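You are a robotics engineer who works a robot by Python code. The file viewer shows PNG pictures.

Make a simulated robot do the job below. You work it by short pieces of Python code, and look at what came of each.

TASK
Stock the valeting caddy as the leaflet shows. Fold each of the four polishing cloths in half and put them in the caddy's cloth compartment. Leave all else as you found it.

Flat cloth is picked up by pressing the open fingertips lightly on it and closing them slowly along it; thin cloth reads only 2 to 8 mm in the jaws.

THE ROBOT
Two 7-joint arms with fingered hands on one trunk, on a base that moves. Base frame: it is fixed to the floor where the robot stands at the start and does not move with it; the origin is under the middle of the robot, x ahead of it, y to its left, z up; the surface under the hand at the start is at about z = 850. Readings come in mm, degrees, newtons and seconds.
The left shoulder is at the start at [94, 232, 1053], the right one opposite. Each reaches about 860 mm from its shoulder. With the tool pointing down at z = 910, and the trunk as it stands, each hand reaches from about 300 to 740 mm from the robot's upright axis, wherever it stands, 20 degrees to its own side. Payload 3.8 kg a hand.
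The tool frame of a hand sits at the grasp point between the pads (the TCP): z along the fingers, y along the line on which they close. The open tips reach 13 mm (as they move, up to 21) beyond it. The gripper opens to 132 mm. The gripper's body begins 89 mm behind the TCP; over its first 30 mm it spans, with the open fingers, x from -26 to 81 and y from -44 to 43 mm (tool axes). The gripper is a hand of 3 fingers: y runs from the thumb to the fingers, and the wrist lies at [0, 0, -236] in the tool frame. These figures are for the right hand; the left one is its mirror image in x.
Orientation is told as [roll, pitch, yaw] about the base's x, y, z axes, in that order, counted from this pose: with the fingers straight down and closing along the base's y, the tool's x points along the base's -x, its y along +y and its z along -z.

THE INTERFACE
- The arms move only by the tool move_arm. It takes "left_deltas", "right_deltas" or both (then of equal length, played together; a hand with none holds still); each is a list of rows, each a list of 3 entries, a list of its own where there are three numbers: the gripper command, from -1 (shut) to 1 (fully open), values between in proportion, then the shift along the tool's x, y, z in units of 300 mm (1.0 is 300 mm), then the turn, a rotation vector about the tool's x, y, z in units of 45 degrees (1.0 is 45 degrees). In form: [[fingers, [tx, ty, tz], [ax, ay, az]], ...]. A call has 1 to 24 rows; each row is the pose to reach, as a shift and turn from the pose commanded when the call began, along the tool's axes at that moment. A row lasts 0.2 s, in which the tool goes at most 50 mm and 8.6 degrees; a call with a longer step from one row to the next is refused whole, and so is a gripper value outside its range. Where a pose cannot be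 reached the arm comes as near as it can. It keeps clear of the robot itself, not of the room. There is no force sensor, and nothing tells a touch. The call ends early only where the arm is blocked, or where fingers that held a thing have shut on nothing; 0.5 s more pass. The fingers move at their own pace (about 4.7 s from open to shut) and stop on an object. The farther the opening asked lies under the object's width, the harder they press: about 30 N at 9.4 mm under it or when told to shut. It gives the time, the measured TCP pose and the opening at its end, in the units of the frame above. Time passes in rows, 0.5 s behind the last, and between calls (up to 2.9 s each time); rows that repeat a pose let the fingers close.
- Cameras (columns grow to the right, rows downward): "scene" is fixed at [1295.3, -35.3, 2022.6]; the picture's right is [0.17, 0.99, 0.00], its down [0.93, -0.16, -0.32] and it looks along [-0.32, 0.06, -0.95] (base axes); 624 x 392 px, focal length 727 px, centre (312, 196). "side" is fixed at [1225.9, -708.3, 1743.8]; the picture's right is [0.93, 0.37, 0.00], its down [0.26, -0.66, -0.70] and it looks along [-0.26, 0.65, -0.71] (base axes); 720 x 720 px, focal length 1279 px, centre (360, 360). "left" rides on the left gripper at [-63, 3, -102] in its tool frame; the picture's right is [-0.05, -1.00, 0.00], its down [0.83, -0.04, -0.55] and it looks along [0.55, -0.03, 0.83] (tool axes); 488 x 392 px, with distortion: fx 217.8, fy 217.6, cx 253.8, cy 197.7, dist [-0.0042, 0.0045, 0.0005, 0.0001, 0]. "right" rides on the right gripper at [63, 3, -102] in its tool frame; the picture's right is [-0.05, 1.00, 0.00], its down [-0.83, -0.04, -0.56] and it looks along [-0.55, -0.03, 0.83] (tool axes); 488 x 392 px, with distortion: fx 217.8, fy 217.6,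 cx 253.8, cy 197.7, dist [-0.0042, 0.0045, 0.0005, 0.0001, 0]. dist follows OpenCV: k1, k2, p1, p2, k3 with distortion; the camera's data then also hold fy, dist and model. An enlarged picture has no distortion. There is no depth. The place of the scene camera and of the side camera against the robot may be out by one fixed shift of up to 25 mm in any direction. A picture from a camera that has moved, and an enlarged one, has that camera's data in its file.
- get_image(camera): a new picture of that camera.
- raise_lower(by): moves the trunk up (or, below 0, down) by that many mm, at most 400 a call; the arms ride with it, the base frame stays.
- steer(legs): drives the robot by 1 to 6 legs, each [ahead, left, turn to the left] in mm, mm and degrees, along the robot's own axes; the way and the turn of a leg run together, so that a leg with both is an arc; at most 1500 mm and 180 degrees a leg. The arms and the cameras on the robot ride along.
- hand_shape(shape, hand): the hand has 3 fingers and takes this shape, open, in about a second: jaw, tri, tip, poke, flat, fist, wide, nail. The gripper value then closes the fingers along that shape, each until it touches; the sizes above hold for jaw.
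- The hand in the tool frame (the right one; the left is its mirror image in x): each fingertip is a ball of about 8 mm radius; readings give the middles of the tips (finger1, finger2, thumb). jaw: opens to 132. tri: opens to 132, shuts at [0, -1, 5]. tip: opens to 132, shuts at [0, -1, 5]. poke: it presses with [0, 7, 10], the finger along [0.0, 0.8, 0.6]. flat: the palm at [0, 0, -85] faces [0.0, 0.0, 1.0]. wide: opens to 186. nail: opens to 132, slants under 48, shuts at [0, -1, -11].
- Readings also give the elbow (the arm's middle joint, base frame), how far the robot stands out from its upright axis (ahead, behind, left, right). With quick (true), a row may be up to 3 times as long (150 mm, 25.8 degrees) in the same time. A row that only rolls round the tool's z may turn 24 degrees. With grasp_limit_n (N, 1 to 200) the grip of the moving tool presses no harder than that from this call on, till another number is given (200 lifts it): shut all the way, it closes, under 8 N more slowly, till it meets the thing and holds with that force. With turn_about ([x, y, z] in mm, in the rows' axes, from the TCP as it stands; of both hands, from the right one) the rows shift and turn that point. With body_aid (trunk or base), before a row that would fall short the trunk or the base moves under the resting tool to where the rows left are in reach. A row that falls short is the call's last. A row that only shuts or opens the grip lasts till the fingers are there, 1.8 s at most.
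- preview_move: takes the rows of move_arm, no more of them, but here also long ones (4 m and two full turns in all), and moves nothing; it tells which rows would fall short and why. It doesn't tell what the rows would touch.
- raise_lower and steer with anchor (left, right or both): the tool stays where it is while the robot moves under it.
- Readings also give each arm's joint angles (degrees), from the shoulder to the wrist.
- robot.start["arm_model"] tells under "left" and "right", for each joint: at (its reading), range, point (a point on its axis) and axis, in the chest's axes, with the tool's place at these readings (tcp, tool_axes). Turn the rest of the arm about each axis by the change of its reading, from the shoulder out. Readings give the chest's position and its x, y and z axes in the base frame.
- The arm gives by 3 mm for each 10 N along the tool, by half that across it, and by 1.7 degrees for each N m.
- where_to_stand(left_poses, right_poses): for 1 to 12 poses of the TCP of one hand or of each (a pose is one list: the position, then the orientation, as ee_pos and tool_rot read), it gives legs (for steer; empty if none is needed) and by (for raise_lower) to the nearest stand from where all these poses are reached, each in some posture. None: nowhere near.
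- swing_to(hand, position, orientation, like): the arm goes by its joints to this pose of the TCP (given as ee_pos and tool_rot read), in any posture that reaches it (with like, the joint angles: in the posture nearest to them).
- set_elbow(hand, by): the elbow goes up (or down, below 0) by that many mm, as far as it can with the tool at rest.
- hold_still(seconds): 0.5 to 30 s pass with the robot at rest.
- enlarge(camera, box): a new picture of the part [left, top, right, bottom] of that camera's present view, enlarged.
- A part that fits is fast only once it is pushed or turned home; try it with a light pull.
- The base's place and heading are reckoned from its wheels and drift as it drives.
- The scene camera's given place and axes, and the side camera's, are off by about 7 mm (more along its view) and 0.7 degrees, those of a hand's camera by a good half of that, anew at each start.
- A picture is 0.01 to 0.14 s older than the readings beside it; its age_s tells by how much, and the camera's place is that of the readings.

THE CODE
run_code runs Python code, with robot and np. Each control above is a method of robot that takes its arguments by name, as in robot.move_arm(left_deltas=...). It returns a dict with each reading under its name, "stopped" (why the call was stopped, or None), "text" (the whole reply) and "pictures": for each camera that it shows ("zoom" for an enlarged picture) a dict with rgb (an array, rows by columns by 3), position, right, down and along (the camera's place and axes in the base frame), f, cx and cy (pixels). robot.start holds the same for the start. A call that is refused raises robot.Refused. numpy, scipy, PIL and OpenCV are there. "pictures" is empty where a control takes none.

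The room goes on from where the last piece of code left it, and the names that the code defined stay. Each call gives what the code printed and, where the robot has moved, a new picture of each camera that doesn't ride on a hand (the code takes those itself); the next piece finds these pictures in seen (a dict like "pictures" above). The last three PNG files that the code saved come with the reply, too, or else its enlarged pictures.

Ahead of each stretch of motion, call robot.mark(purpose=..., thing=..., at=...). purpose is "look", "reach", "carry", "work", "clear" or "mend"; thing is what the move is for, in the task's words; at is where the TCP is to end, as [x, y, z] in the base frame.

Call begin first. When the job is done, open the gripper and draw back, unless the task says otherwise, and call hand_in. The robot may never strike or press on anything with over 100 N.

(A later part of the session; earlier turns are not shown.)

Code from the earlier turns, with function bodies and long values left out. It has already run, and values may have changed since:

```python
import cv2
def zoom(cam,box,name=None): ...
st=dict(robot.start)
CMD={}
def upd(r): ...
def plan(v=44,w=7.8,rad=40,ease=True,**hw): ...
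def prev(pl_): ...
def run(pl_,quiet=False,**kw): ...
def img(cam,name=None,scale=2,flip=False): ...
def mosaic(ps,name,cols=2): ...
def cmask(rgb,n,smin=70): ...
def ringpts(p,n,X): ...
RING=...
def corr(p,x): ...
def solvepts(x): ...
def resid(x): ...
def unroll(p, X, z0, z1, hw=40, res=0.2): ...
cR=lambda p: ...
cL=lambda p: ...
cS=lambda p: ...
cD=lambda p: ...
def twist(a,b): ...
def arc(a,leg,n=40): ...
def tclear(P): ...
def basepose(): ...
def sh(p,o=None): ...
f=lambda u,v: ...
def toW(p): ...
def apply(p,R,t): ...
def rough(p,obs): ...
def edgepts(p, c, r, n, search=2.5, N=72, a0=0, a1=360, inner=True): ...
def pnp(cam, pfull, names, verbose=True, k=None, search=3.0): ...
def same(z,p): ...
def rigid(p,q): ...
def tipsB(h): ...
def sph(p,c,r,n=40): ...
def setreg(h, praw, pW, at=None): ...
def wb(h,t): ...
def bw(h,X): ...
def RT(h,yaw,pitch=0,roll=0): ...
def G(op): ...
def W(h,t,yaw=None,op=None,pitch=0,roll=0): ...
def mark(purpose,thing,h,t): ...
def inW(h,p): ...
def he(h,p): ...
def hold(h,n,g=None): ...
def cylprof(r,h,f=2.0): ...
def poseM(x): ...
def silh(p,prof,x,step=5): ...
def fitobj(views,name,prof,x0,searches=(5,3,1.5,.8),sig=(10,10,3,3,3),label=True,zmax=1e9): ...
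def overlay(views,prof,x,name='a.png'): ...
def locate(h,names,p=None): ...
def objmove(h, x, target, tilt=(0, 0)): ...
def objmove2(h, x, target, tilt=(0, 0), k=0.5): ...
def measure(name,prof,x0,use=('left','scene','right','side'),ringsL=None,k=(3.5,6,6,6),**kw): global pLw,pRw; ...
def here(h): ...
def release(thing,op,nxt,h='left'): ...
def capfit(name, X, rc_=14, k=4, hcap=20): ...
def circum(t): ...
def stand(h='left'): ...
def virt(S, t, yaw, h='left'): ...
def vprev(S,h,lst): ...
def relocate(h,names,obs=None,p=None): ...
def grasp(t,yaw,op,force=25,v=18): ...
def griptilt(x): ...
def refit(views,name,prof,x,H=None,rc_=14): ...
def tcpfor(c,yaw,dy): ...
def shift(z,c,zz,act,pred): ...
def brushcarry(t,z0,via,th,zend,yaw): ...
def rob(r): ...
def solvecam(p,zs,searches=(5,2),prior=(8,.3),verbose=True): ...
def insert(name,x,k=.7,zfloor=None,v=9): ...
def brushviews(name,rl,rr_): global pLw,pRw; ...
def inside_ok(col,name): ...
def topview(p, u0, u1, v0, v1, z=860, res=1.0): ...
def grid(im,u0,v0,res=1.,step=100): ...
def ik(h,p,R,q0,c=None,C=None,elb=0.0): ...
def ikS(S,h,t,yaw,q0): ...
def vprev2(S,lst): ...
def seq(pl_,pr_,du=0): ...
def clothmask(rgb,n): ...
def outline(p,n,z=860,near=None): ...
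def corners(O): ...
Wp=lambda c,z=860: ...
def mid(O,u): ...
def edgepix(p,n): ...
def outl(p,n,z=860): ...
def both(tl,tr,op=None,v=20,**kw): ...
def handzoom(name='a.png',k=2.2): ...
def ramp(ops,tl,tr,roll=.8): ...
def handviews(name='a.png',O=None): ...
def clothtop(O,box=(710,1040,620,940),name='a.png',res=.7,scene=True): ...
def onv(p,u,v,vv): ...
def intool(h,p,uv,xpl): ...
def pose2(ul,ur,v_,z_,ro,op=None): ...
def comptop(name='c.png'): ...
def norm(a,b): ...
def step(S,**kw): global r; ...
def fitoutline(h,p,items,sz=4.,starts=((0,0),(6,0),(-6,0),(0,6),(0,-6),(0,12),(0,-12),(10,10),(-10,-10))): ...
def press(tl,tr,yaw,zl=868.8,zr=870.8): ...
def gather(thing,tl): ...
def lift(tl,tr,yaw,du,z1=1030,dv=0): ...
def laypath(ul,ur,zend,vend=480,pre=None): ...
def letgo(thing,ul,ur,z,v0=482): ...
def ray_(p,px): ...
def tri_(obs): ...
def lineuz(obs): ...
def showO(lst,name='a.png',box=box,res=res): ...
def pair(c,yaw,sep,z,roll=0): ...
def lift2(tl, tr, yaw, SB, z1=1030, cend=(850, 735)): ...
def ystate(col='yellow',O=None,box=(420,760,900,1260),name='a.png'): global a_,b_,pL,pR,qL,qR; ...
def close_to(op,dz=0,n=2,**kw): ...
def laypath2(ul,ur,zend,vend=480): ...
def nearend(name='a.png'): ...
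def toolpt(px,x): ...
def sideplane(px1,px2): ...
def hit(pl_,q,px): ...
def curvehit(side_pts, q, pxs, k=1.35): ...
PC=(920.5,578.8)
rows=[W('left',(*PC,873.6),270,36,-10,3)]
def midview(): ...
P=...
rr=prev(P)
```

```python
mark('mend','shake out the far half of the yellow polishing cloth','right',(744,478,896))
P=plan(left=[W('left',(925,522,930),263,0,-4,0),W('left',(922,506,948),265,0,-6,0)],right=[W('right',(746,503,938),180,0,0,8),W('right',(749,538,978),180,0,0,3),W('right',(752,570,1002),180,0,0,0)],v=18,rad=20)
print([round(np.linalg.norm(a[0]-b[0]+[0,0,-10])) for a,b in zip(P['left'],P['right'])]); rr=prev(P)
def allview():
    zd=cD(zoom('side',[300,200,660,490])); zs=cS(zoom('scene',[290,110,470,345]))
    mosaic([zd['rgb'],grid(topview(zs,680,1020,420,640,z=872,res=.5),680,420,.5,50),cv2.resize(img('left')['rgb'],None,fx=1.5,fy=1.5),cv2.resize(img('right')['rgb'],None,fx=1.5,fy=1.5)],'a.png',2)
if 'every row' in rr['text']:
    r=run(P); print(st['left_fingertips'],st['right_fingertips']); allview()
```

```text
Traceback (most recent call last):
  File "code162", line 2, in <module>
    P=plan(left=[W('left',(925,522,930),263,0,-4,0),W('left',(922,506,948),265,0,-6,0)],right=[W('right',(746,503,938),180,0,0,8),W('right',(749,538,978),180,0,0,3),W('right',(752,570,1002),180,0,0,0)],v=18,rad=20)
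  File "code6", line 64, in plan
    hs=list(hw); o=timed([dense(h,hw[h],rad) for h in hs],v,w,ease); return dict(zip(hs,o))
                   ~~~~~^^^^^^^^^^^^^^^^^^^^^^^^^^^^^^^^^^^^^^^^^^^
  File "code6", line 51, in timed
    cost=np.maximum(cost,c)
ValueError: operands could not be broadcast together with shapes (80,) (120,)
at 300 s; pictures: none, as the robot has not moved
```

```python
P=plan(left=[W('left',(926,526,924),263,0,-4,0),W('left',(924,517,937),264,0,-5,0),W('left',(922,506,948),265,0,-6,0)],right=[W('right',(746,503,938),180,0,0,8),W('right',(749,538,978),180,0,0,3),W('right',(752,570,1002),180,0,0,0)],v=18,rad=20)
print([round(np.linalg.norm(a[0]-b[0]+[0,0,-10])) for a,b in zip(P['left'],P['right'])]); rr=prev(P)
def allview():
    zd=cD(zoom('side',[300,200,660,490])); zs=cS(zoom('scene',[290,110,470,345]))
    mosaic([zd['rgb'],grid(topview(zs,680,1020,420,640,z=872,res=.5),680,420,.5,50),cv2.resize(img('left')['rgb'],None,fx=1.5,fy=1.5),cv2.resize(img('right')['rgb'],None,fx=1.5,fy=1.5)],'a.png',2)
if 'every row' in rr['text']:
    r=run(P); print(st['left_fingertips'],st['right_fingertips']); allview()
```

```text
[188, 184, 181, 179, 179, 180, 182, 186, 189]
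9 rows; every row is in reach
left fingertips at the last pose, as now bent (base frame): [[1020.0, 58.0, 946.0], [1030.0, 79.0, 945.0], [1015.0, 73.0, 948.0]]
right fingertips at the last pose, as now bent (base frame): [[894.0, 181.0, 989.0], [872.0, 190.0, 990.0], [887.0, 196.0, 992.0]]
left err [-0.1  0.6  0.1] [-0.2 -0.1 -0.2]
right err [-0.1 -0.1  0.4] [ 0.3  0.2 -0.2]
t 301.8 stopped None base [1501.9, 343.4, -154.2] chest [1459.0, 322.3, 1035.5] trunk [-336.0, 145.0]
  left [1019.9, 71.8, 949.0] [0.2, -6.1, -116.2] open 5.6 q [139.3, 44.5, -87.3, 82.1, -73.2, 92.1, 14.5] elb [1273.1, -79.0, 1169.9]
  right [885.4, 192.8, 993.2] [-0.2, -0.3, 158.7] open 4.7 q [134.5, 48.3, -78.5, 60.1, 103.8, -103.8, 0.1] elb [1015.8, 449.2, 1153.1]
[[-12.5, 6.7, 3.1], [11.8, 6.1, 3.9], [0.3, -4.0, 1.6]] [[11.9, 6.5, 4.8], [-12.4, 7.3, 2.5], [0.3, -3.5, 1.2]]
at 303 s; pictures: scene, side, a.png
```

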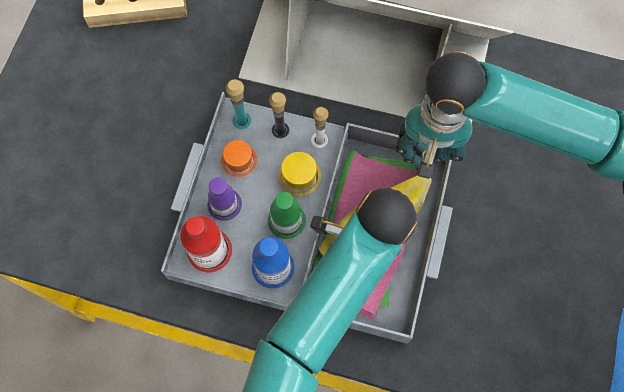

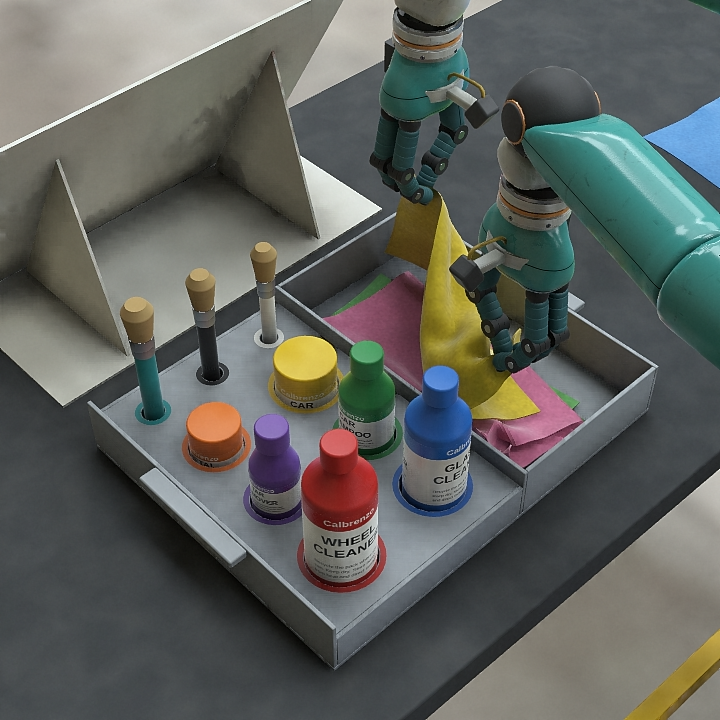

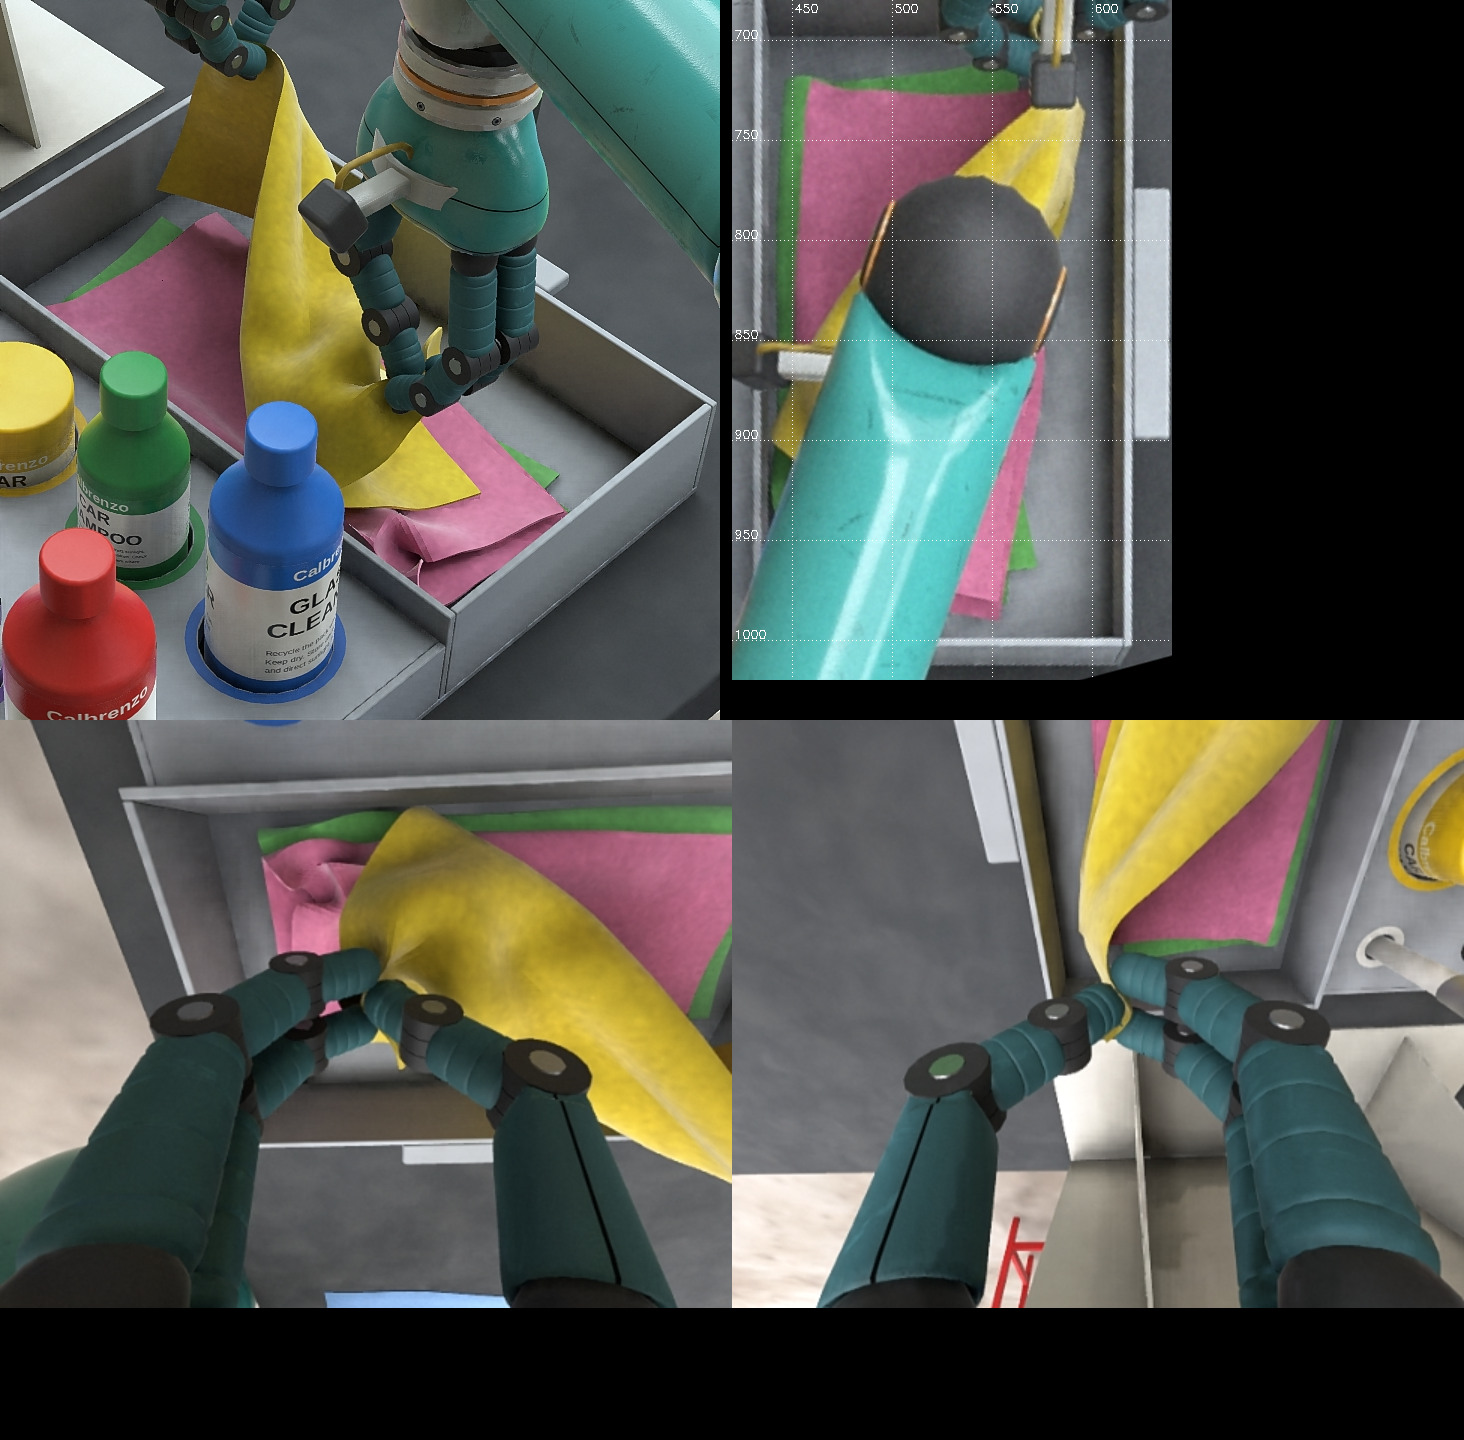

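```python
mark('mend','spread the yellow polishing cloth on the bench to fold it anew','left',(893,880,893))
Lw=[W('left',(948,555,1035),268,0,-3,0),W('left',(975,640,1108),270,0,0,0),W('left',(928,790,990),270,0,0,0),W('left',(893,880,893),270,0,0,0)]
Rw=[W('right',(785,560,1070),180,0,0,0),W('right',(808,556,1110),180,0,0,0),W('right',(782,700,1050),180,0,0,0),W('right',(765,785,985),180,0,0,0)]
P1=plan(left=Lw[:2],right=Rw[:2],v=26,rad=40)
print([round(np.linalg.norm(a[0]-b[0]+[0,0,-10])) for a,b in zip(P1['left'],P1['right'])])
Pall=plan(left=Lw,right=Rw,v=40,rad=40); rr=prev(Pall); print([round(np.linalg.norm(a[0]-b[0]+[0,0,-10])) for a,b in zip(Pall['left'],Pall['right'])])
S=norm(stand(),227)
ikS(S,'left',(893,880,893),270,np.array(st['left_joint angles'])); ikS(S,'right',(765,785,975),180,np.array(st['right_joint angles']))
```

```text
[186, 179, 173, 169, 166, 166, 169, 174, 181, 186]
15 rows; every row is in reach
left fingertips at the last pose, as now bent (base frame): [[1128.0, 418.0, 890.0], [1137.0, 440.0, 891.0], [1122.0, 433.0, 893.0]]
right fingertips at the last pose, as now bent (base frame): [[984.0, 377.0, 973.0], [961.0, 386.0, 974.0], [977.0, 392.0, 976.0]]
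[184, 174, 167, 166, 172, 181, 182, 181, 180, 179, 179, 180, 180, 181, 182]
   left (893, 880, 893) rf [ 300. -242.] q [148.   3. -83.  77. -66.  81.  56.] err 0.0 elbow [1081.  650. 1161.]
   right (765, 785, 975) rf [ 457. -270.] q [131.  89. -77. 111. 112. -99.  10.] err 0.0 elbow [ 739. 1077. 1150.]
at 303 s; pictures: scene, side
```

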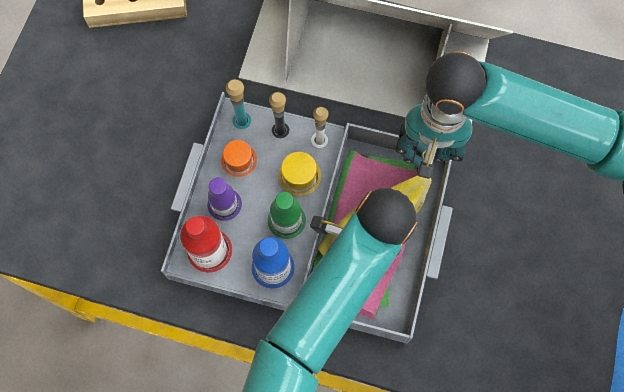

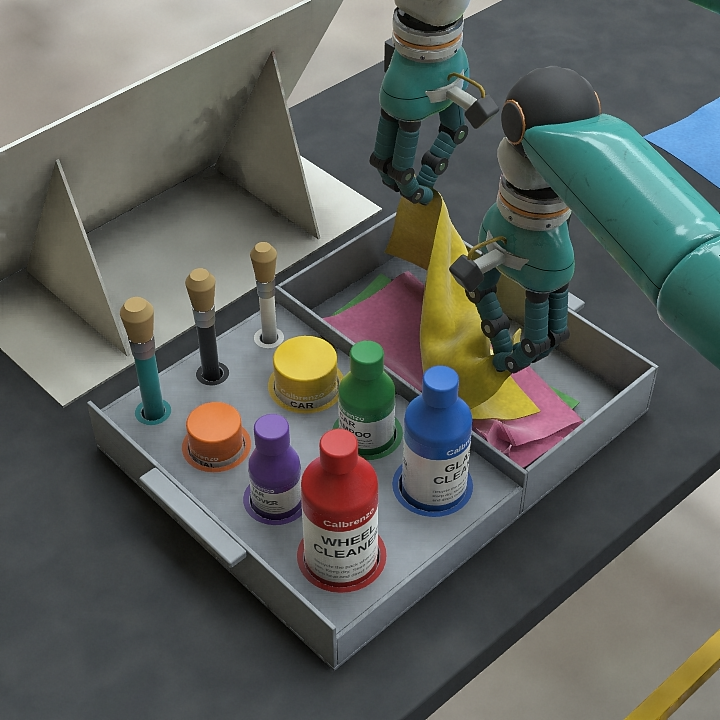

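```python
r=run(P1); print(st['left_fingertips'],st['right_fingertips'])
zd=cD(zoom('side',[360,0,720,460])); 
mosaic([zd['rgb'],cv2.resize(cS(zoom('scene',[300,60,624,392]))['rgb'],None,fx=1.5,fy=1.5),cv2.resize(img('left')['rgb'],None,fx=1.5,fy=1.5),cv2.resize(img('right')['rgb'],None,fx=1.5,fy=1.5)],'a.png',2)
```

```text
left err [0.8 0.7 0.2] [-0.3  0.3 -0.1]
right err [ 0.4 -1.4  0.8] [ 0.4  0.2 -0.2]
t 305.1 stopped None base [1501.9, 343.4, -154.2] chest [1459.1, 322.3, 1036.0] trunk [-336.0, 145.0]
  left [1118.2, 178.1, 1109.1] [-0.2, -0.4, -111.0] open 5.6 q [155.9, 42.8, -77.7, 83.2, -53.5, 104.4, 33.2] elb [1304.1, -38.0, 1254.9]
  right [933.1, 158.3, 1101.6] [-0.3, -0.3, 158.7] open 4.7 q [147.4, 38.4, -79.9, 44.5, 108.3, -113.7, -1.0] elb [1061.0, 396.0, 1211.0]
[[-12.5, 6.7, 3.1], [11.8, 6.1, 3.9], [0.3, -4.0, 1.6]] [[11.9, 6.5, 4.8], [-12.4, 7.3, 2.5], [0.3, -3.5, 1.2]]
at 306 s; pictures: scene, side, a.png
```

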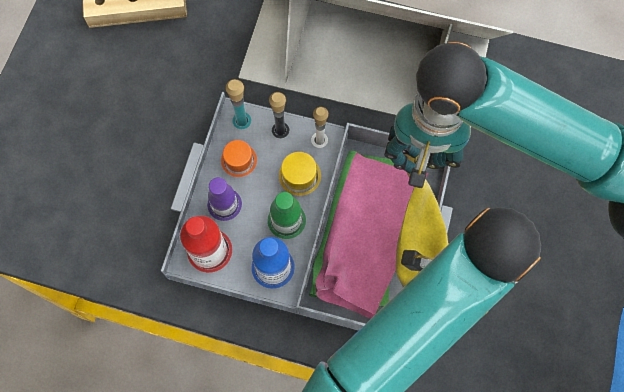

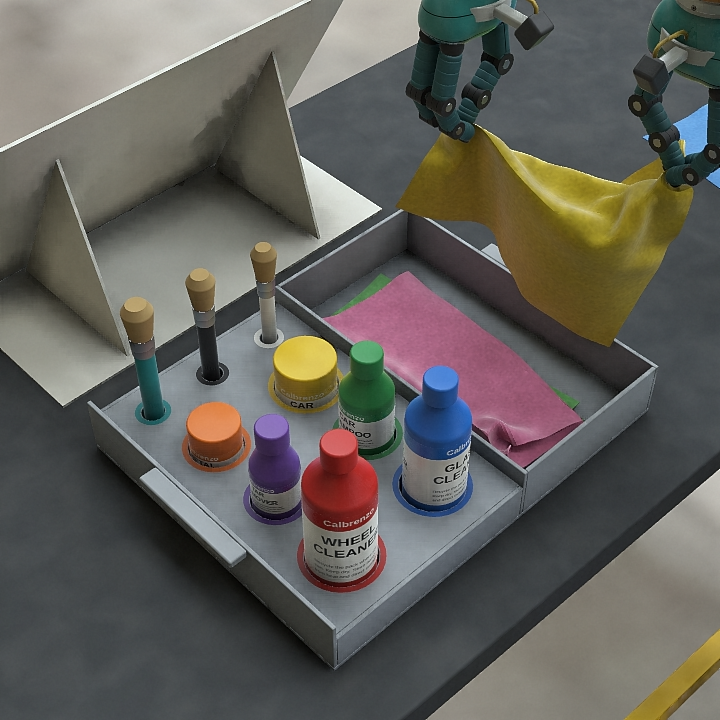

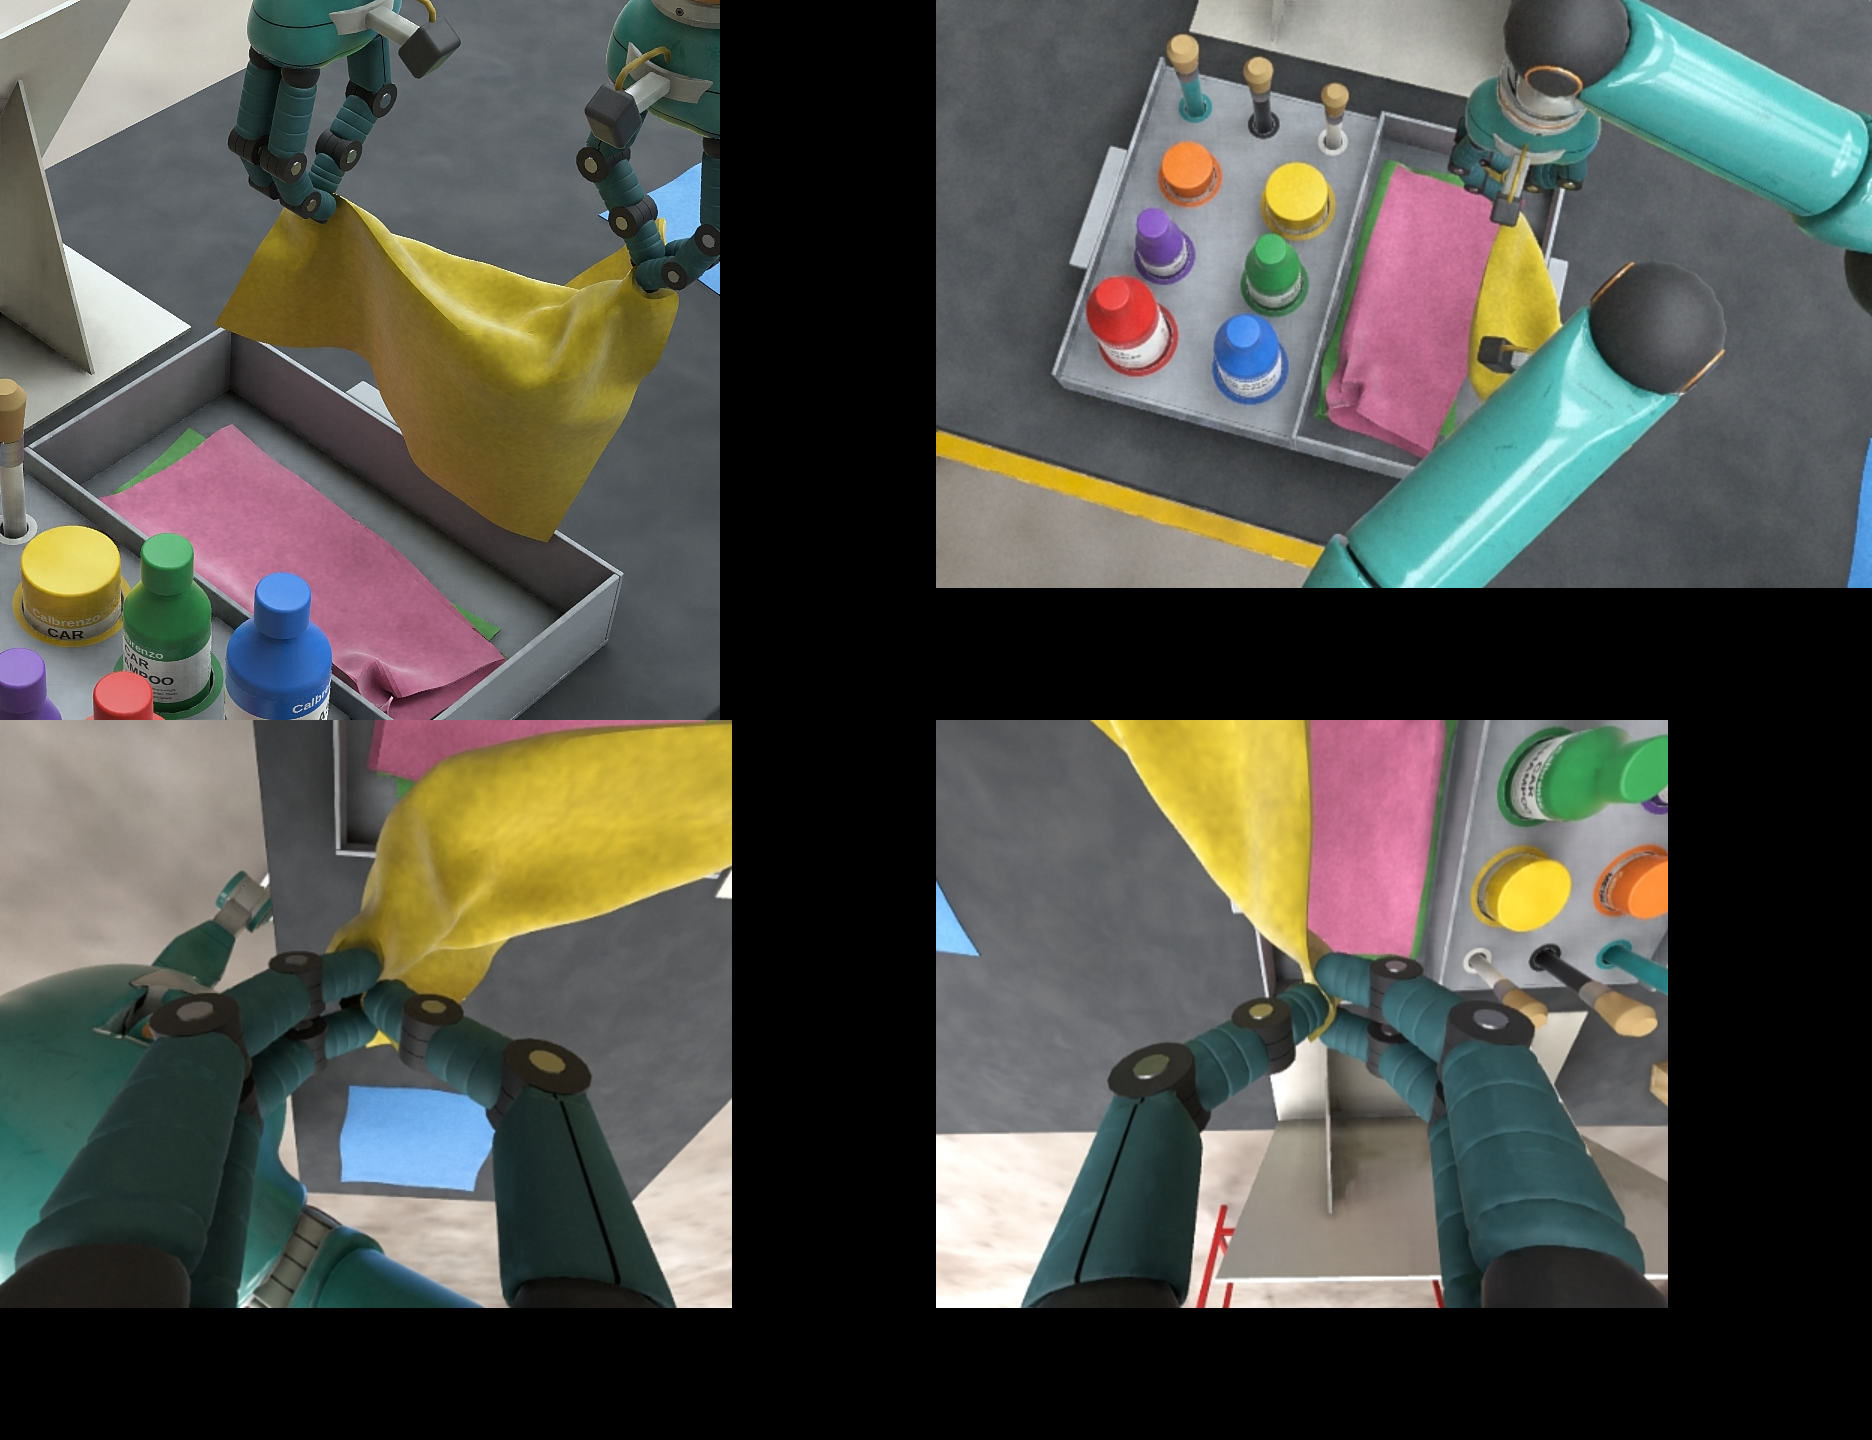

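```python
import inspect
print(here('left'),here('right'),stand())
a=robot.get_image(camera='scene')['pictures']['scene']['rgb']; b=robot.get_image(camera='side')['pictures']['side']['rgb']
from PIL import Image
Image.fromarray(cv2.resize(a,None,fx=2,fy=2)).save('s1.png'); Image.fromarray(b).save('s2.png')
```

```text
[ 975.  640. 1108.] [ 808.  556. 1110.] (np.float64(1274.7420036977878), np.float64(932.5171539984811), np.float64(-133.25344312741092))
at 306 s; pictures: s1.png, s2.png
```

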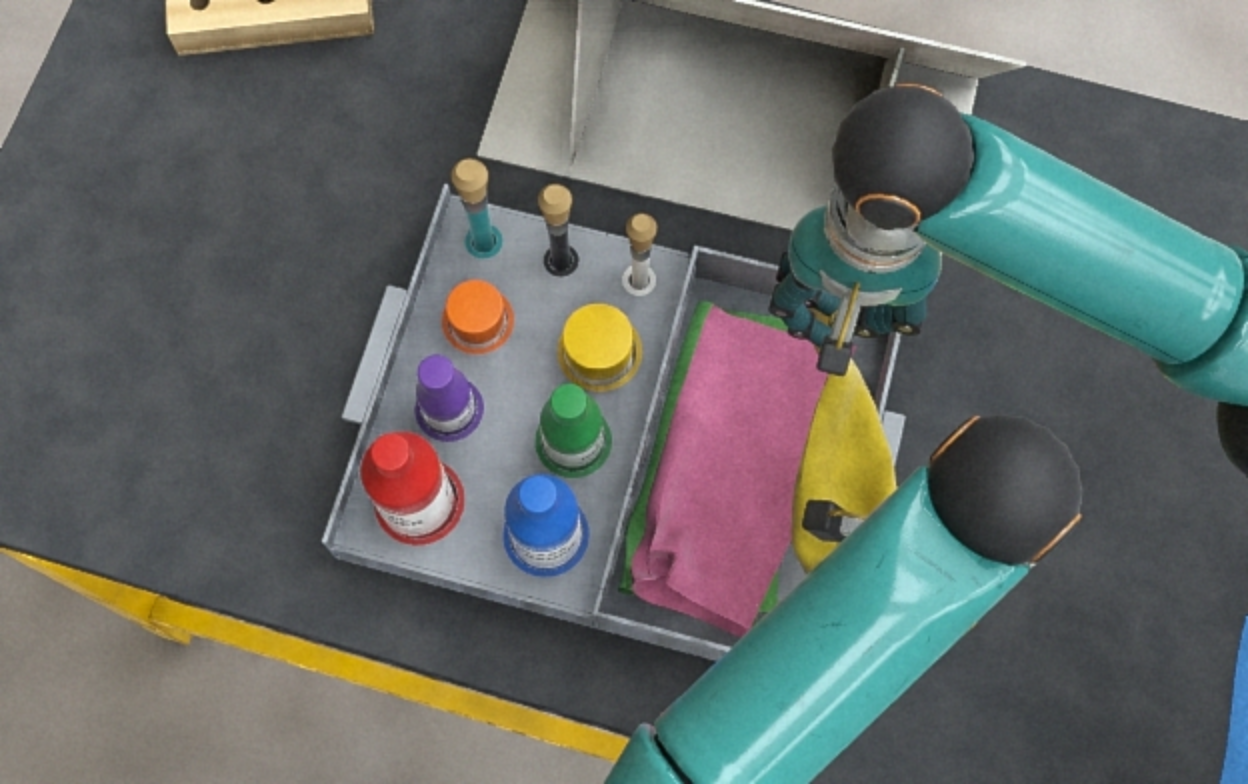

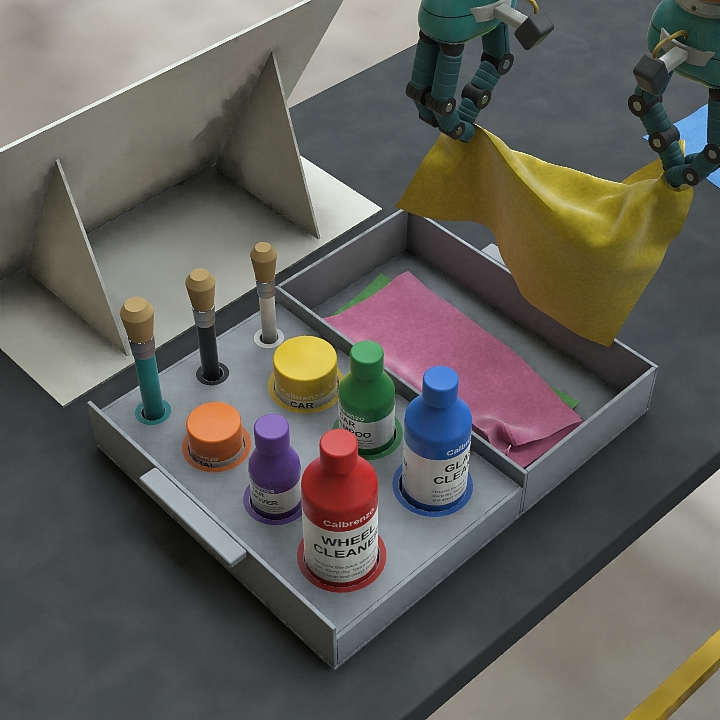

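```python
P=plan(left=Lw[2:],right=Rw[2:],v=22,rad=40)
rr=prev(P)
n=len(P['left'])
for i in range(n): 
    a=bw('left',P['left'][i][0]); b=bw('right',P['right'][i][0]); print(i,a.round(),b.round(),np.linalg.norm(a-b).round())
```

```text
17 rows; every row is in reach
left fingertips at the last pose, as now bent (base frame): [[1128.0, 418.0, 890.0], [1137.0, 440.0, 891.0], [1122.0, 433.0, 893.0]]
right fingertips at the last pose, as now bent (base frame): [[984.0, 377.0, 973.0], [961.0, 386.0, 974.0], [977.0, 392.0, 976.0]]
0 [ 973.  648. 1102.] [ 807.  564. 1107.] 186.0
1 [ 968.  664. 1089.] [ 804.  579. 1100.] 185.0
2 [ 963.  680. 1077.] [ 801.  594. 1094.] 184.0
3 [ 958.  696. 1064.] [ 798.  609. 1088.] 183.0
4 [ 953.  712. 1052.] [ 796.  625. 1081.] 182.0
5 [ 948.  727. 1039.] [ 793.  640. 1075.] 181.0
6 [ 943.  743. 1027.] [ 790.  655. 1069.] 181.0
7 [ 938.  759. 1014.] [ 787.  670. 1062.] 181.0
8 [ 933.  775. 1001.] [ 785.  685. 1055.] 181.0
9 [927. 790. 988.] [ 782.  700. 1047.] 181.0
10 [922. 804. 974.] [ 779.  713. 1039.] 181.0
11 [917. 818. 959.] [ 777.  727. 1029.] 182.0
12 [912. 832. 945.] [ 774.  740. 1020.] 182.0
13 [906. 846. 930.] [ 771.  753. 1010.] 182.0
14 [901. 859. 915.] [ 769.  766. 1000.] 183.0
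15 [896. 873. 900.] [766. 779. 990.] 184.0
16 [893. 880. 893.] [765. 785. 985.] 184.0
at 306 s; pictures: scene, side
```

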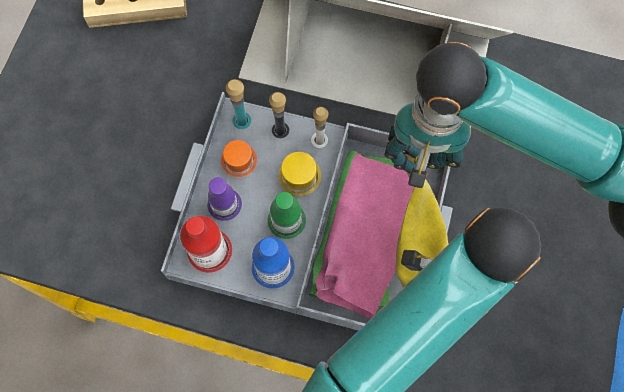

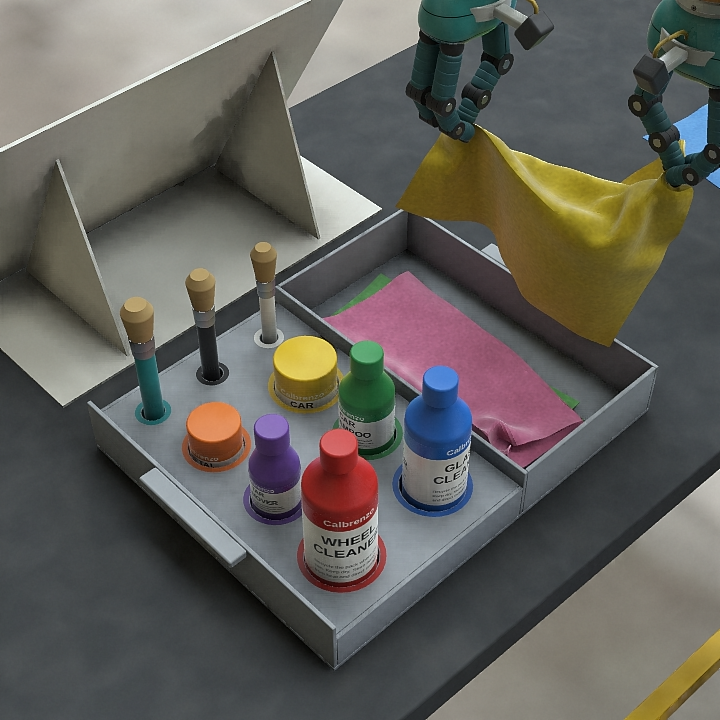

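```python
mark('mend','yellow polishing cloth','left',(893,880,893))
Pall=P
r=run({h:Pall[h][:10] for h in Pall})
zd=cD(zoom('side',[380,0,720,400]))
mosaic([zd['rgb'],zoom('scene',[360,100,624,392])['rgb'],cv2.resize(img('left')['rgb'],None,fx=1.5,fy=1.5),cv2.resize(img('right')['rgb'],None,fx=1.5,fy=1.5)],'a.png',2)
```

```text
left err [0.4 0.3 0. ] [ 0.   0.1 -0.1]
right err [ 0.5 -0.5  0.9] [ 0.2  0.2 -0.2]
t 308.3 stopped None base [1501.9, 343.5, -154.2] chest [1459.0, 322.4, 1035.6] trunk [-336.0, 145.0]
  left [1127.0, 334.7, 988.9] [-0.1, 0.0, -111.0] open 5.6 q [154.1, 22.2, -81.6, 86.8, -56.8, 86.6, 49.8] elb [1248.9, 61.0, 1225.9]
  right [960.6, 302.6, 1038.9] [-0.1, -0.2, 158.7] open 4.7 q [142.4, 71.7, -81.6, 92.8, 115.7, -104.4, 12.0] elb [1033.0, 579.2, 1189.9]
at 309 s; pictures: scene, side, a.png
```

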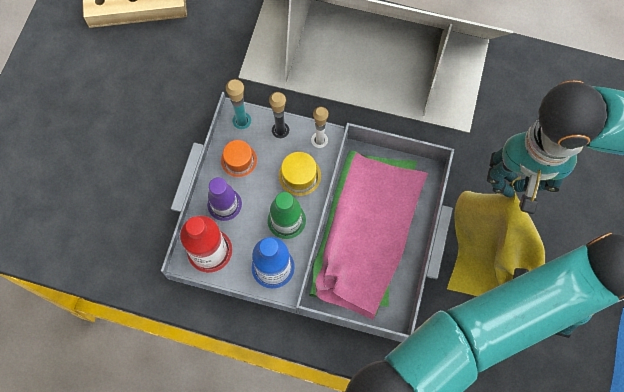

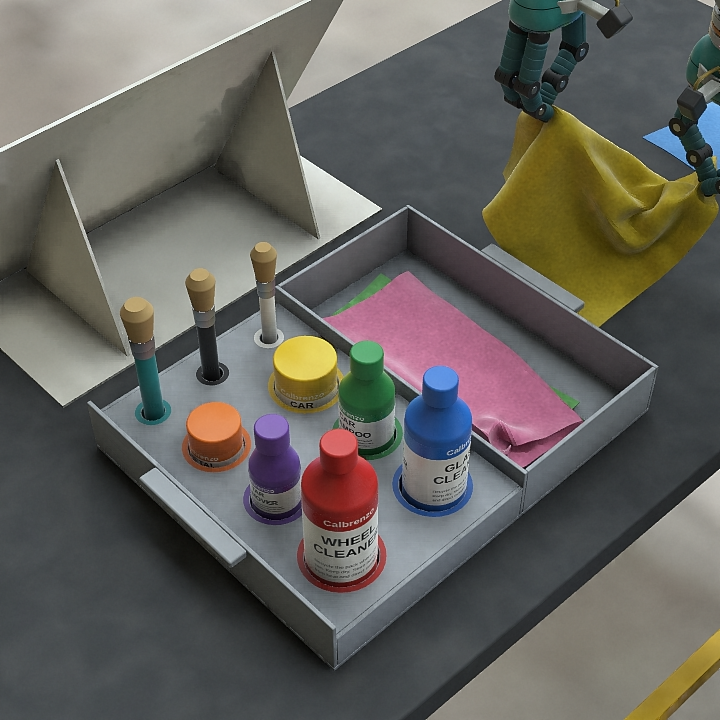

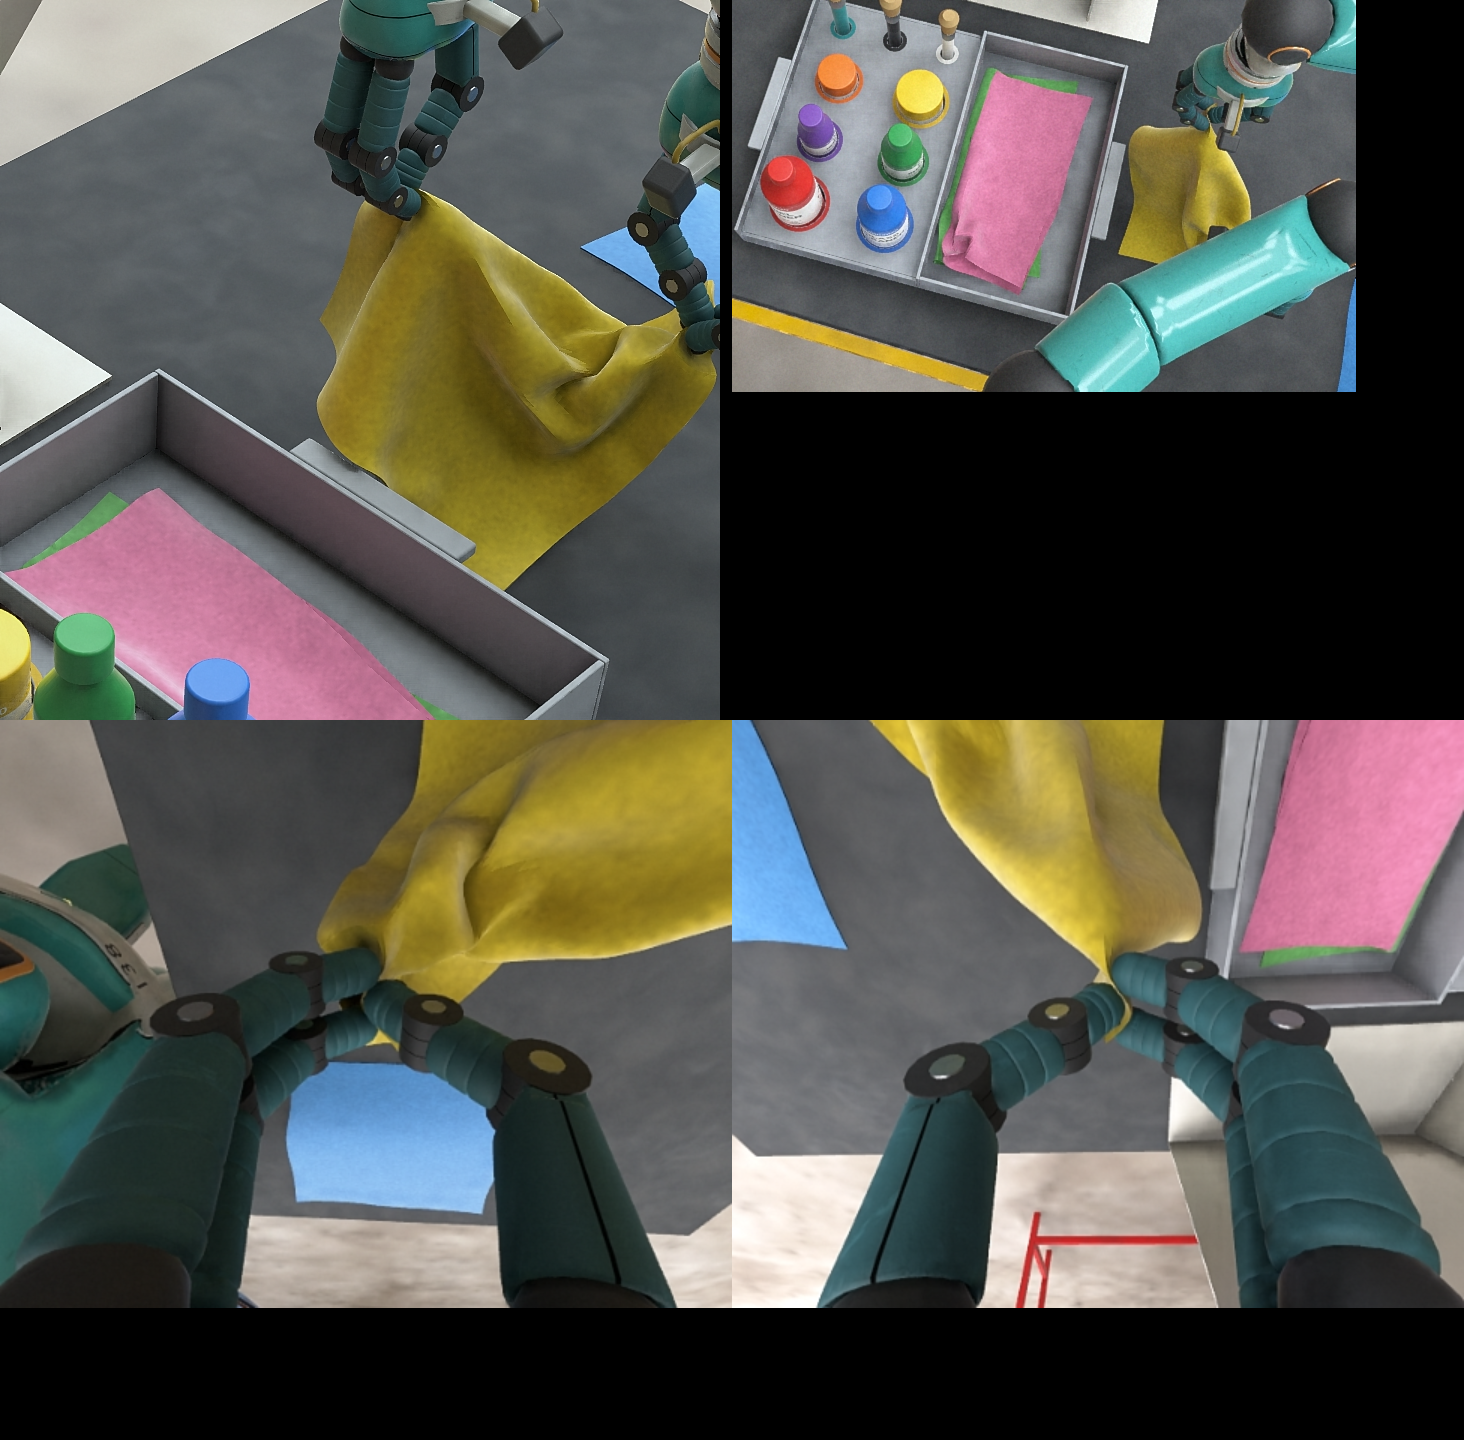

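```python
zs=cS(zoom('scene',[400,150,624,392]))
Image.fromarray(grid(topview(zs,700,1060,600,940,z=860,res=.4),700,600,.4,50)).save('a.png')
```

```text
at 310 s; pictures: a.png
```

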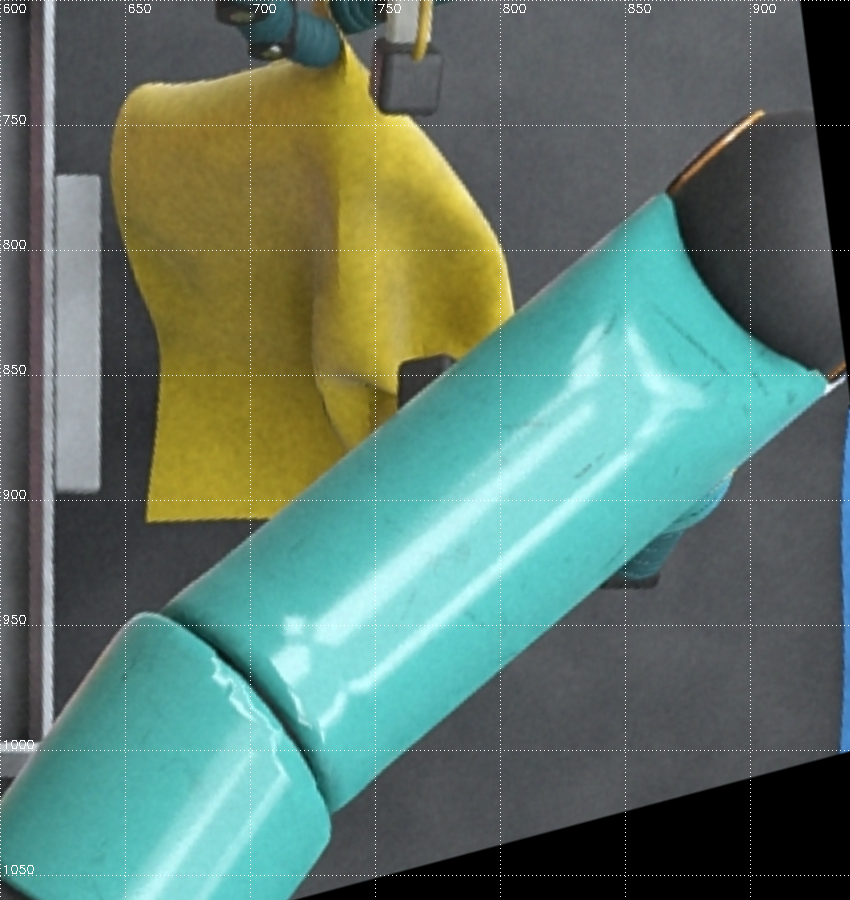

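```python
P=plan(left=[W('left',(906,842,935),270),W('left',(895,880,890),270)],right=[W('right',(768,750,1012),180),W('right',(755,787,982),180)],v=20,rad=40)
rr=prev(P)
if 'every row' in rr['text']:
    r=run(P)
    zd=cD(zoom('side',[420,0,720,360]))
    zs=cS(zoom('scene',[400,150,624,392]))
    mosaic([zd['rgb'],grid(topview(zs,660,1000,600,960,z=860,res=.5),660,600,.5,50),cv2.resize(img('left')['rgb'],None,fx=1.5,fy=1.5),cv2.resize(img('right')['rgb'],None,fx=1.5,fy=1.5)],'a.png',2)
```

```text
8 rows; every row is in reach
left fingertips at the last pose, as now bent (base frame): [[1130.0, 417.0, 887.0], [1138.0, 439.0, 888.0], [1124.0, 432.0, 890.0]]
right fingertips at the last pose, as now bent (base frame): [[975.0, 383.0, 970.0], [953.0, 391.0, 971.0], [968.0, 397.0, 973.0]]
left err [ 0.1  0.1 -0.3] [-0.1  0.  -0.1]
right err [ 0.  -1.1  1.1] [ 0.2  0.  -0.1]
t 312.0 stopped None base [1501.9, 343.4, -154.2] chest [1459.2, 322.6, 1036.6] trunk [-336.0, 145.0]
  left [1128.6, 430.2, 890.6] [0.0, -0.1, -111.0] open 5.6 q [150.8, 3.6, -85.9, 77.5, -62.0, 78.2, 55.0] elb [1225.1, 150.9, 1174.9]
  right [966.5, 393.2, 973.9] [-0.2, -0.1, 158.8] open 4.7 q [135.6, 89.4, -83.0, 110.3, 113.0, -98.0, 8.6] elb [1056.8, 673.1, 1157.9]
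at 312 s; pictures: scene, side, a.png
```

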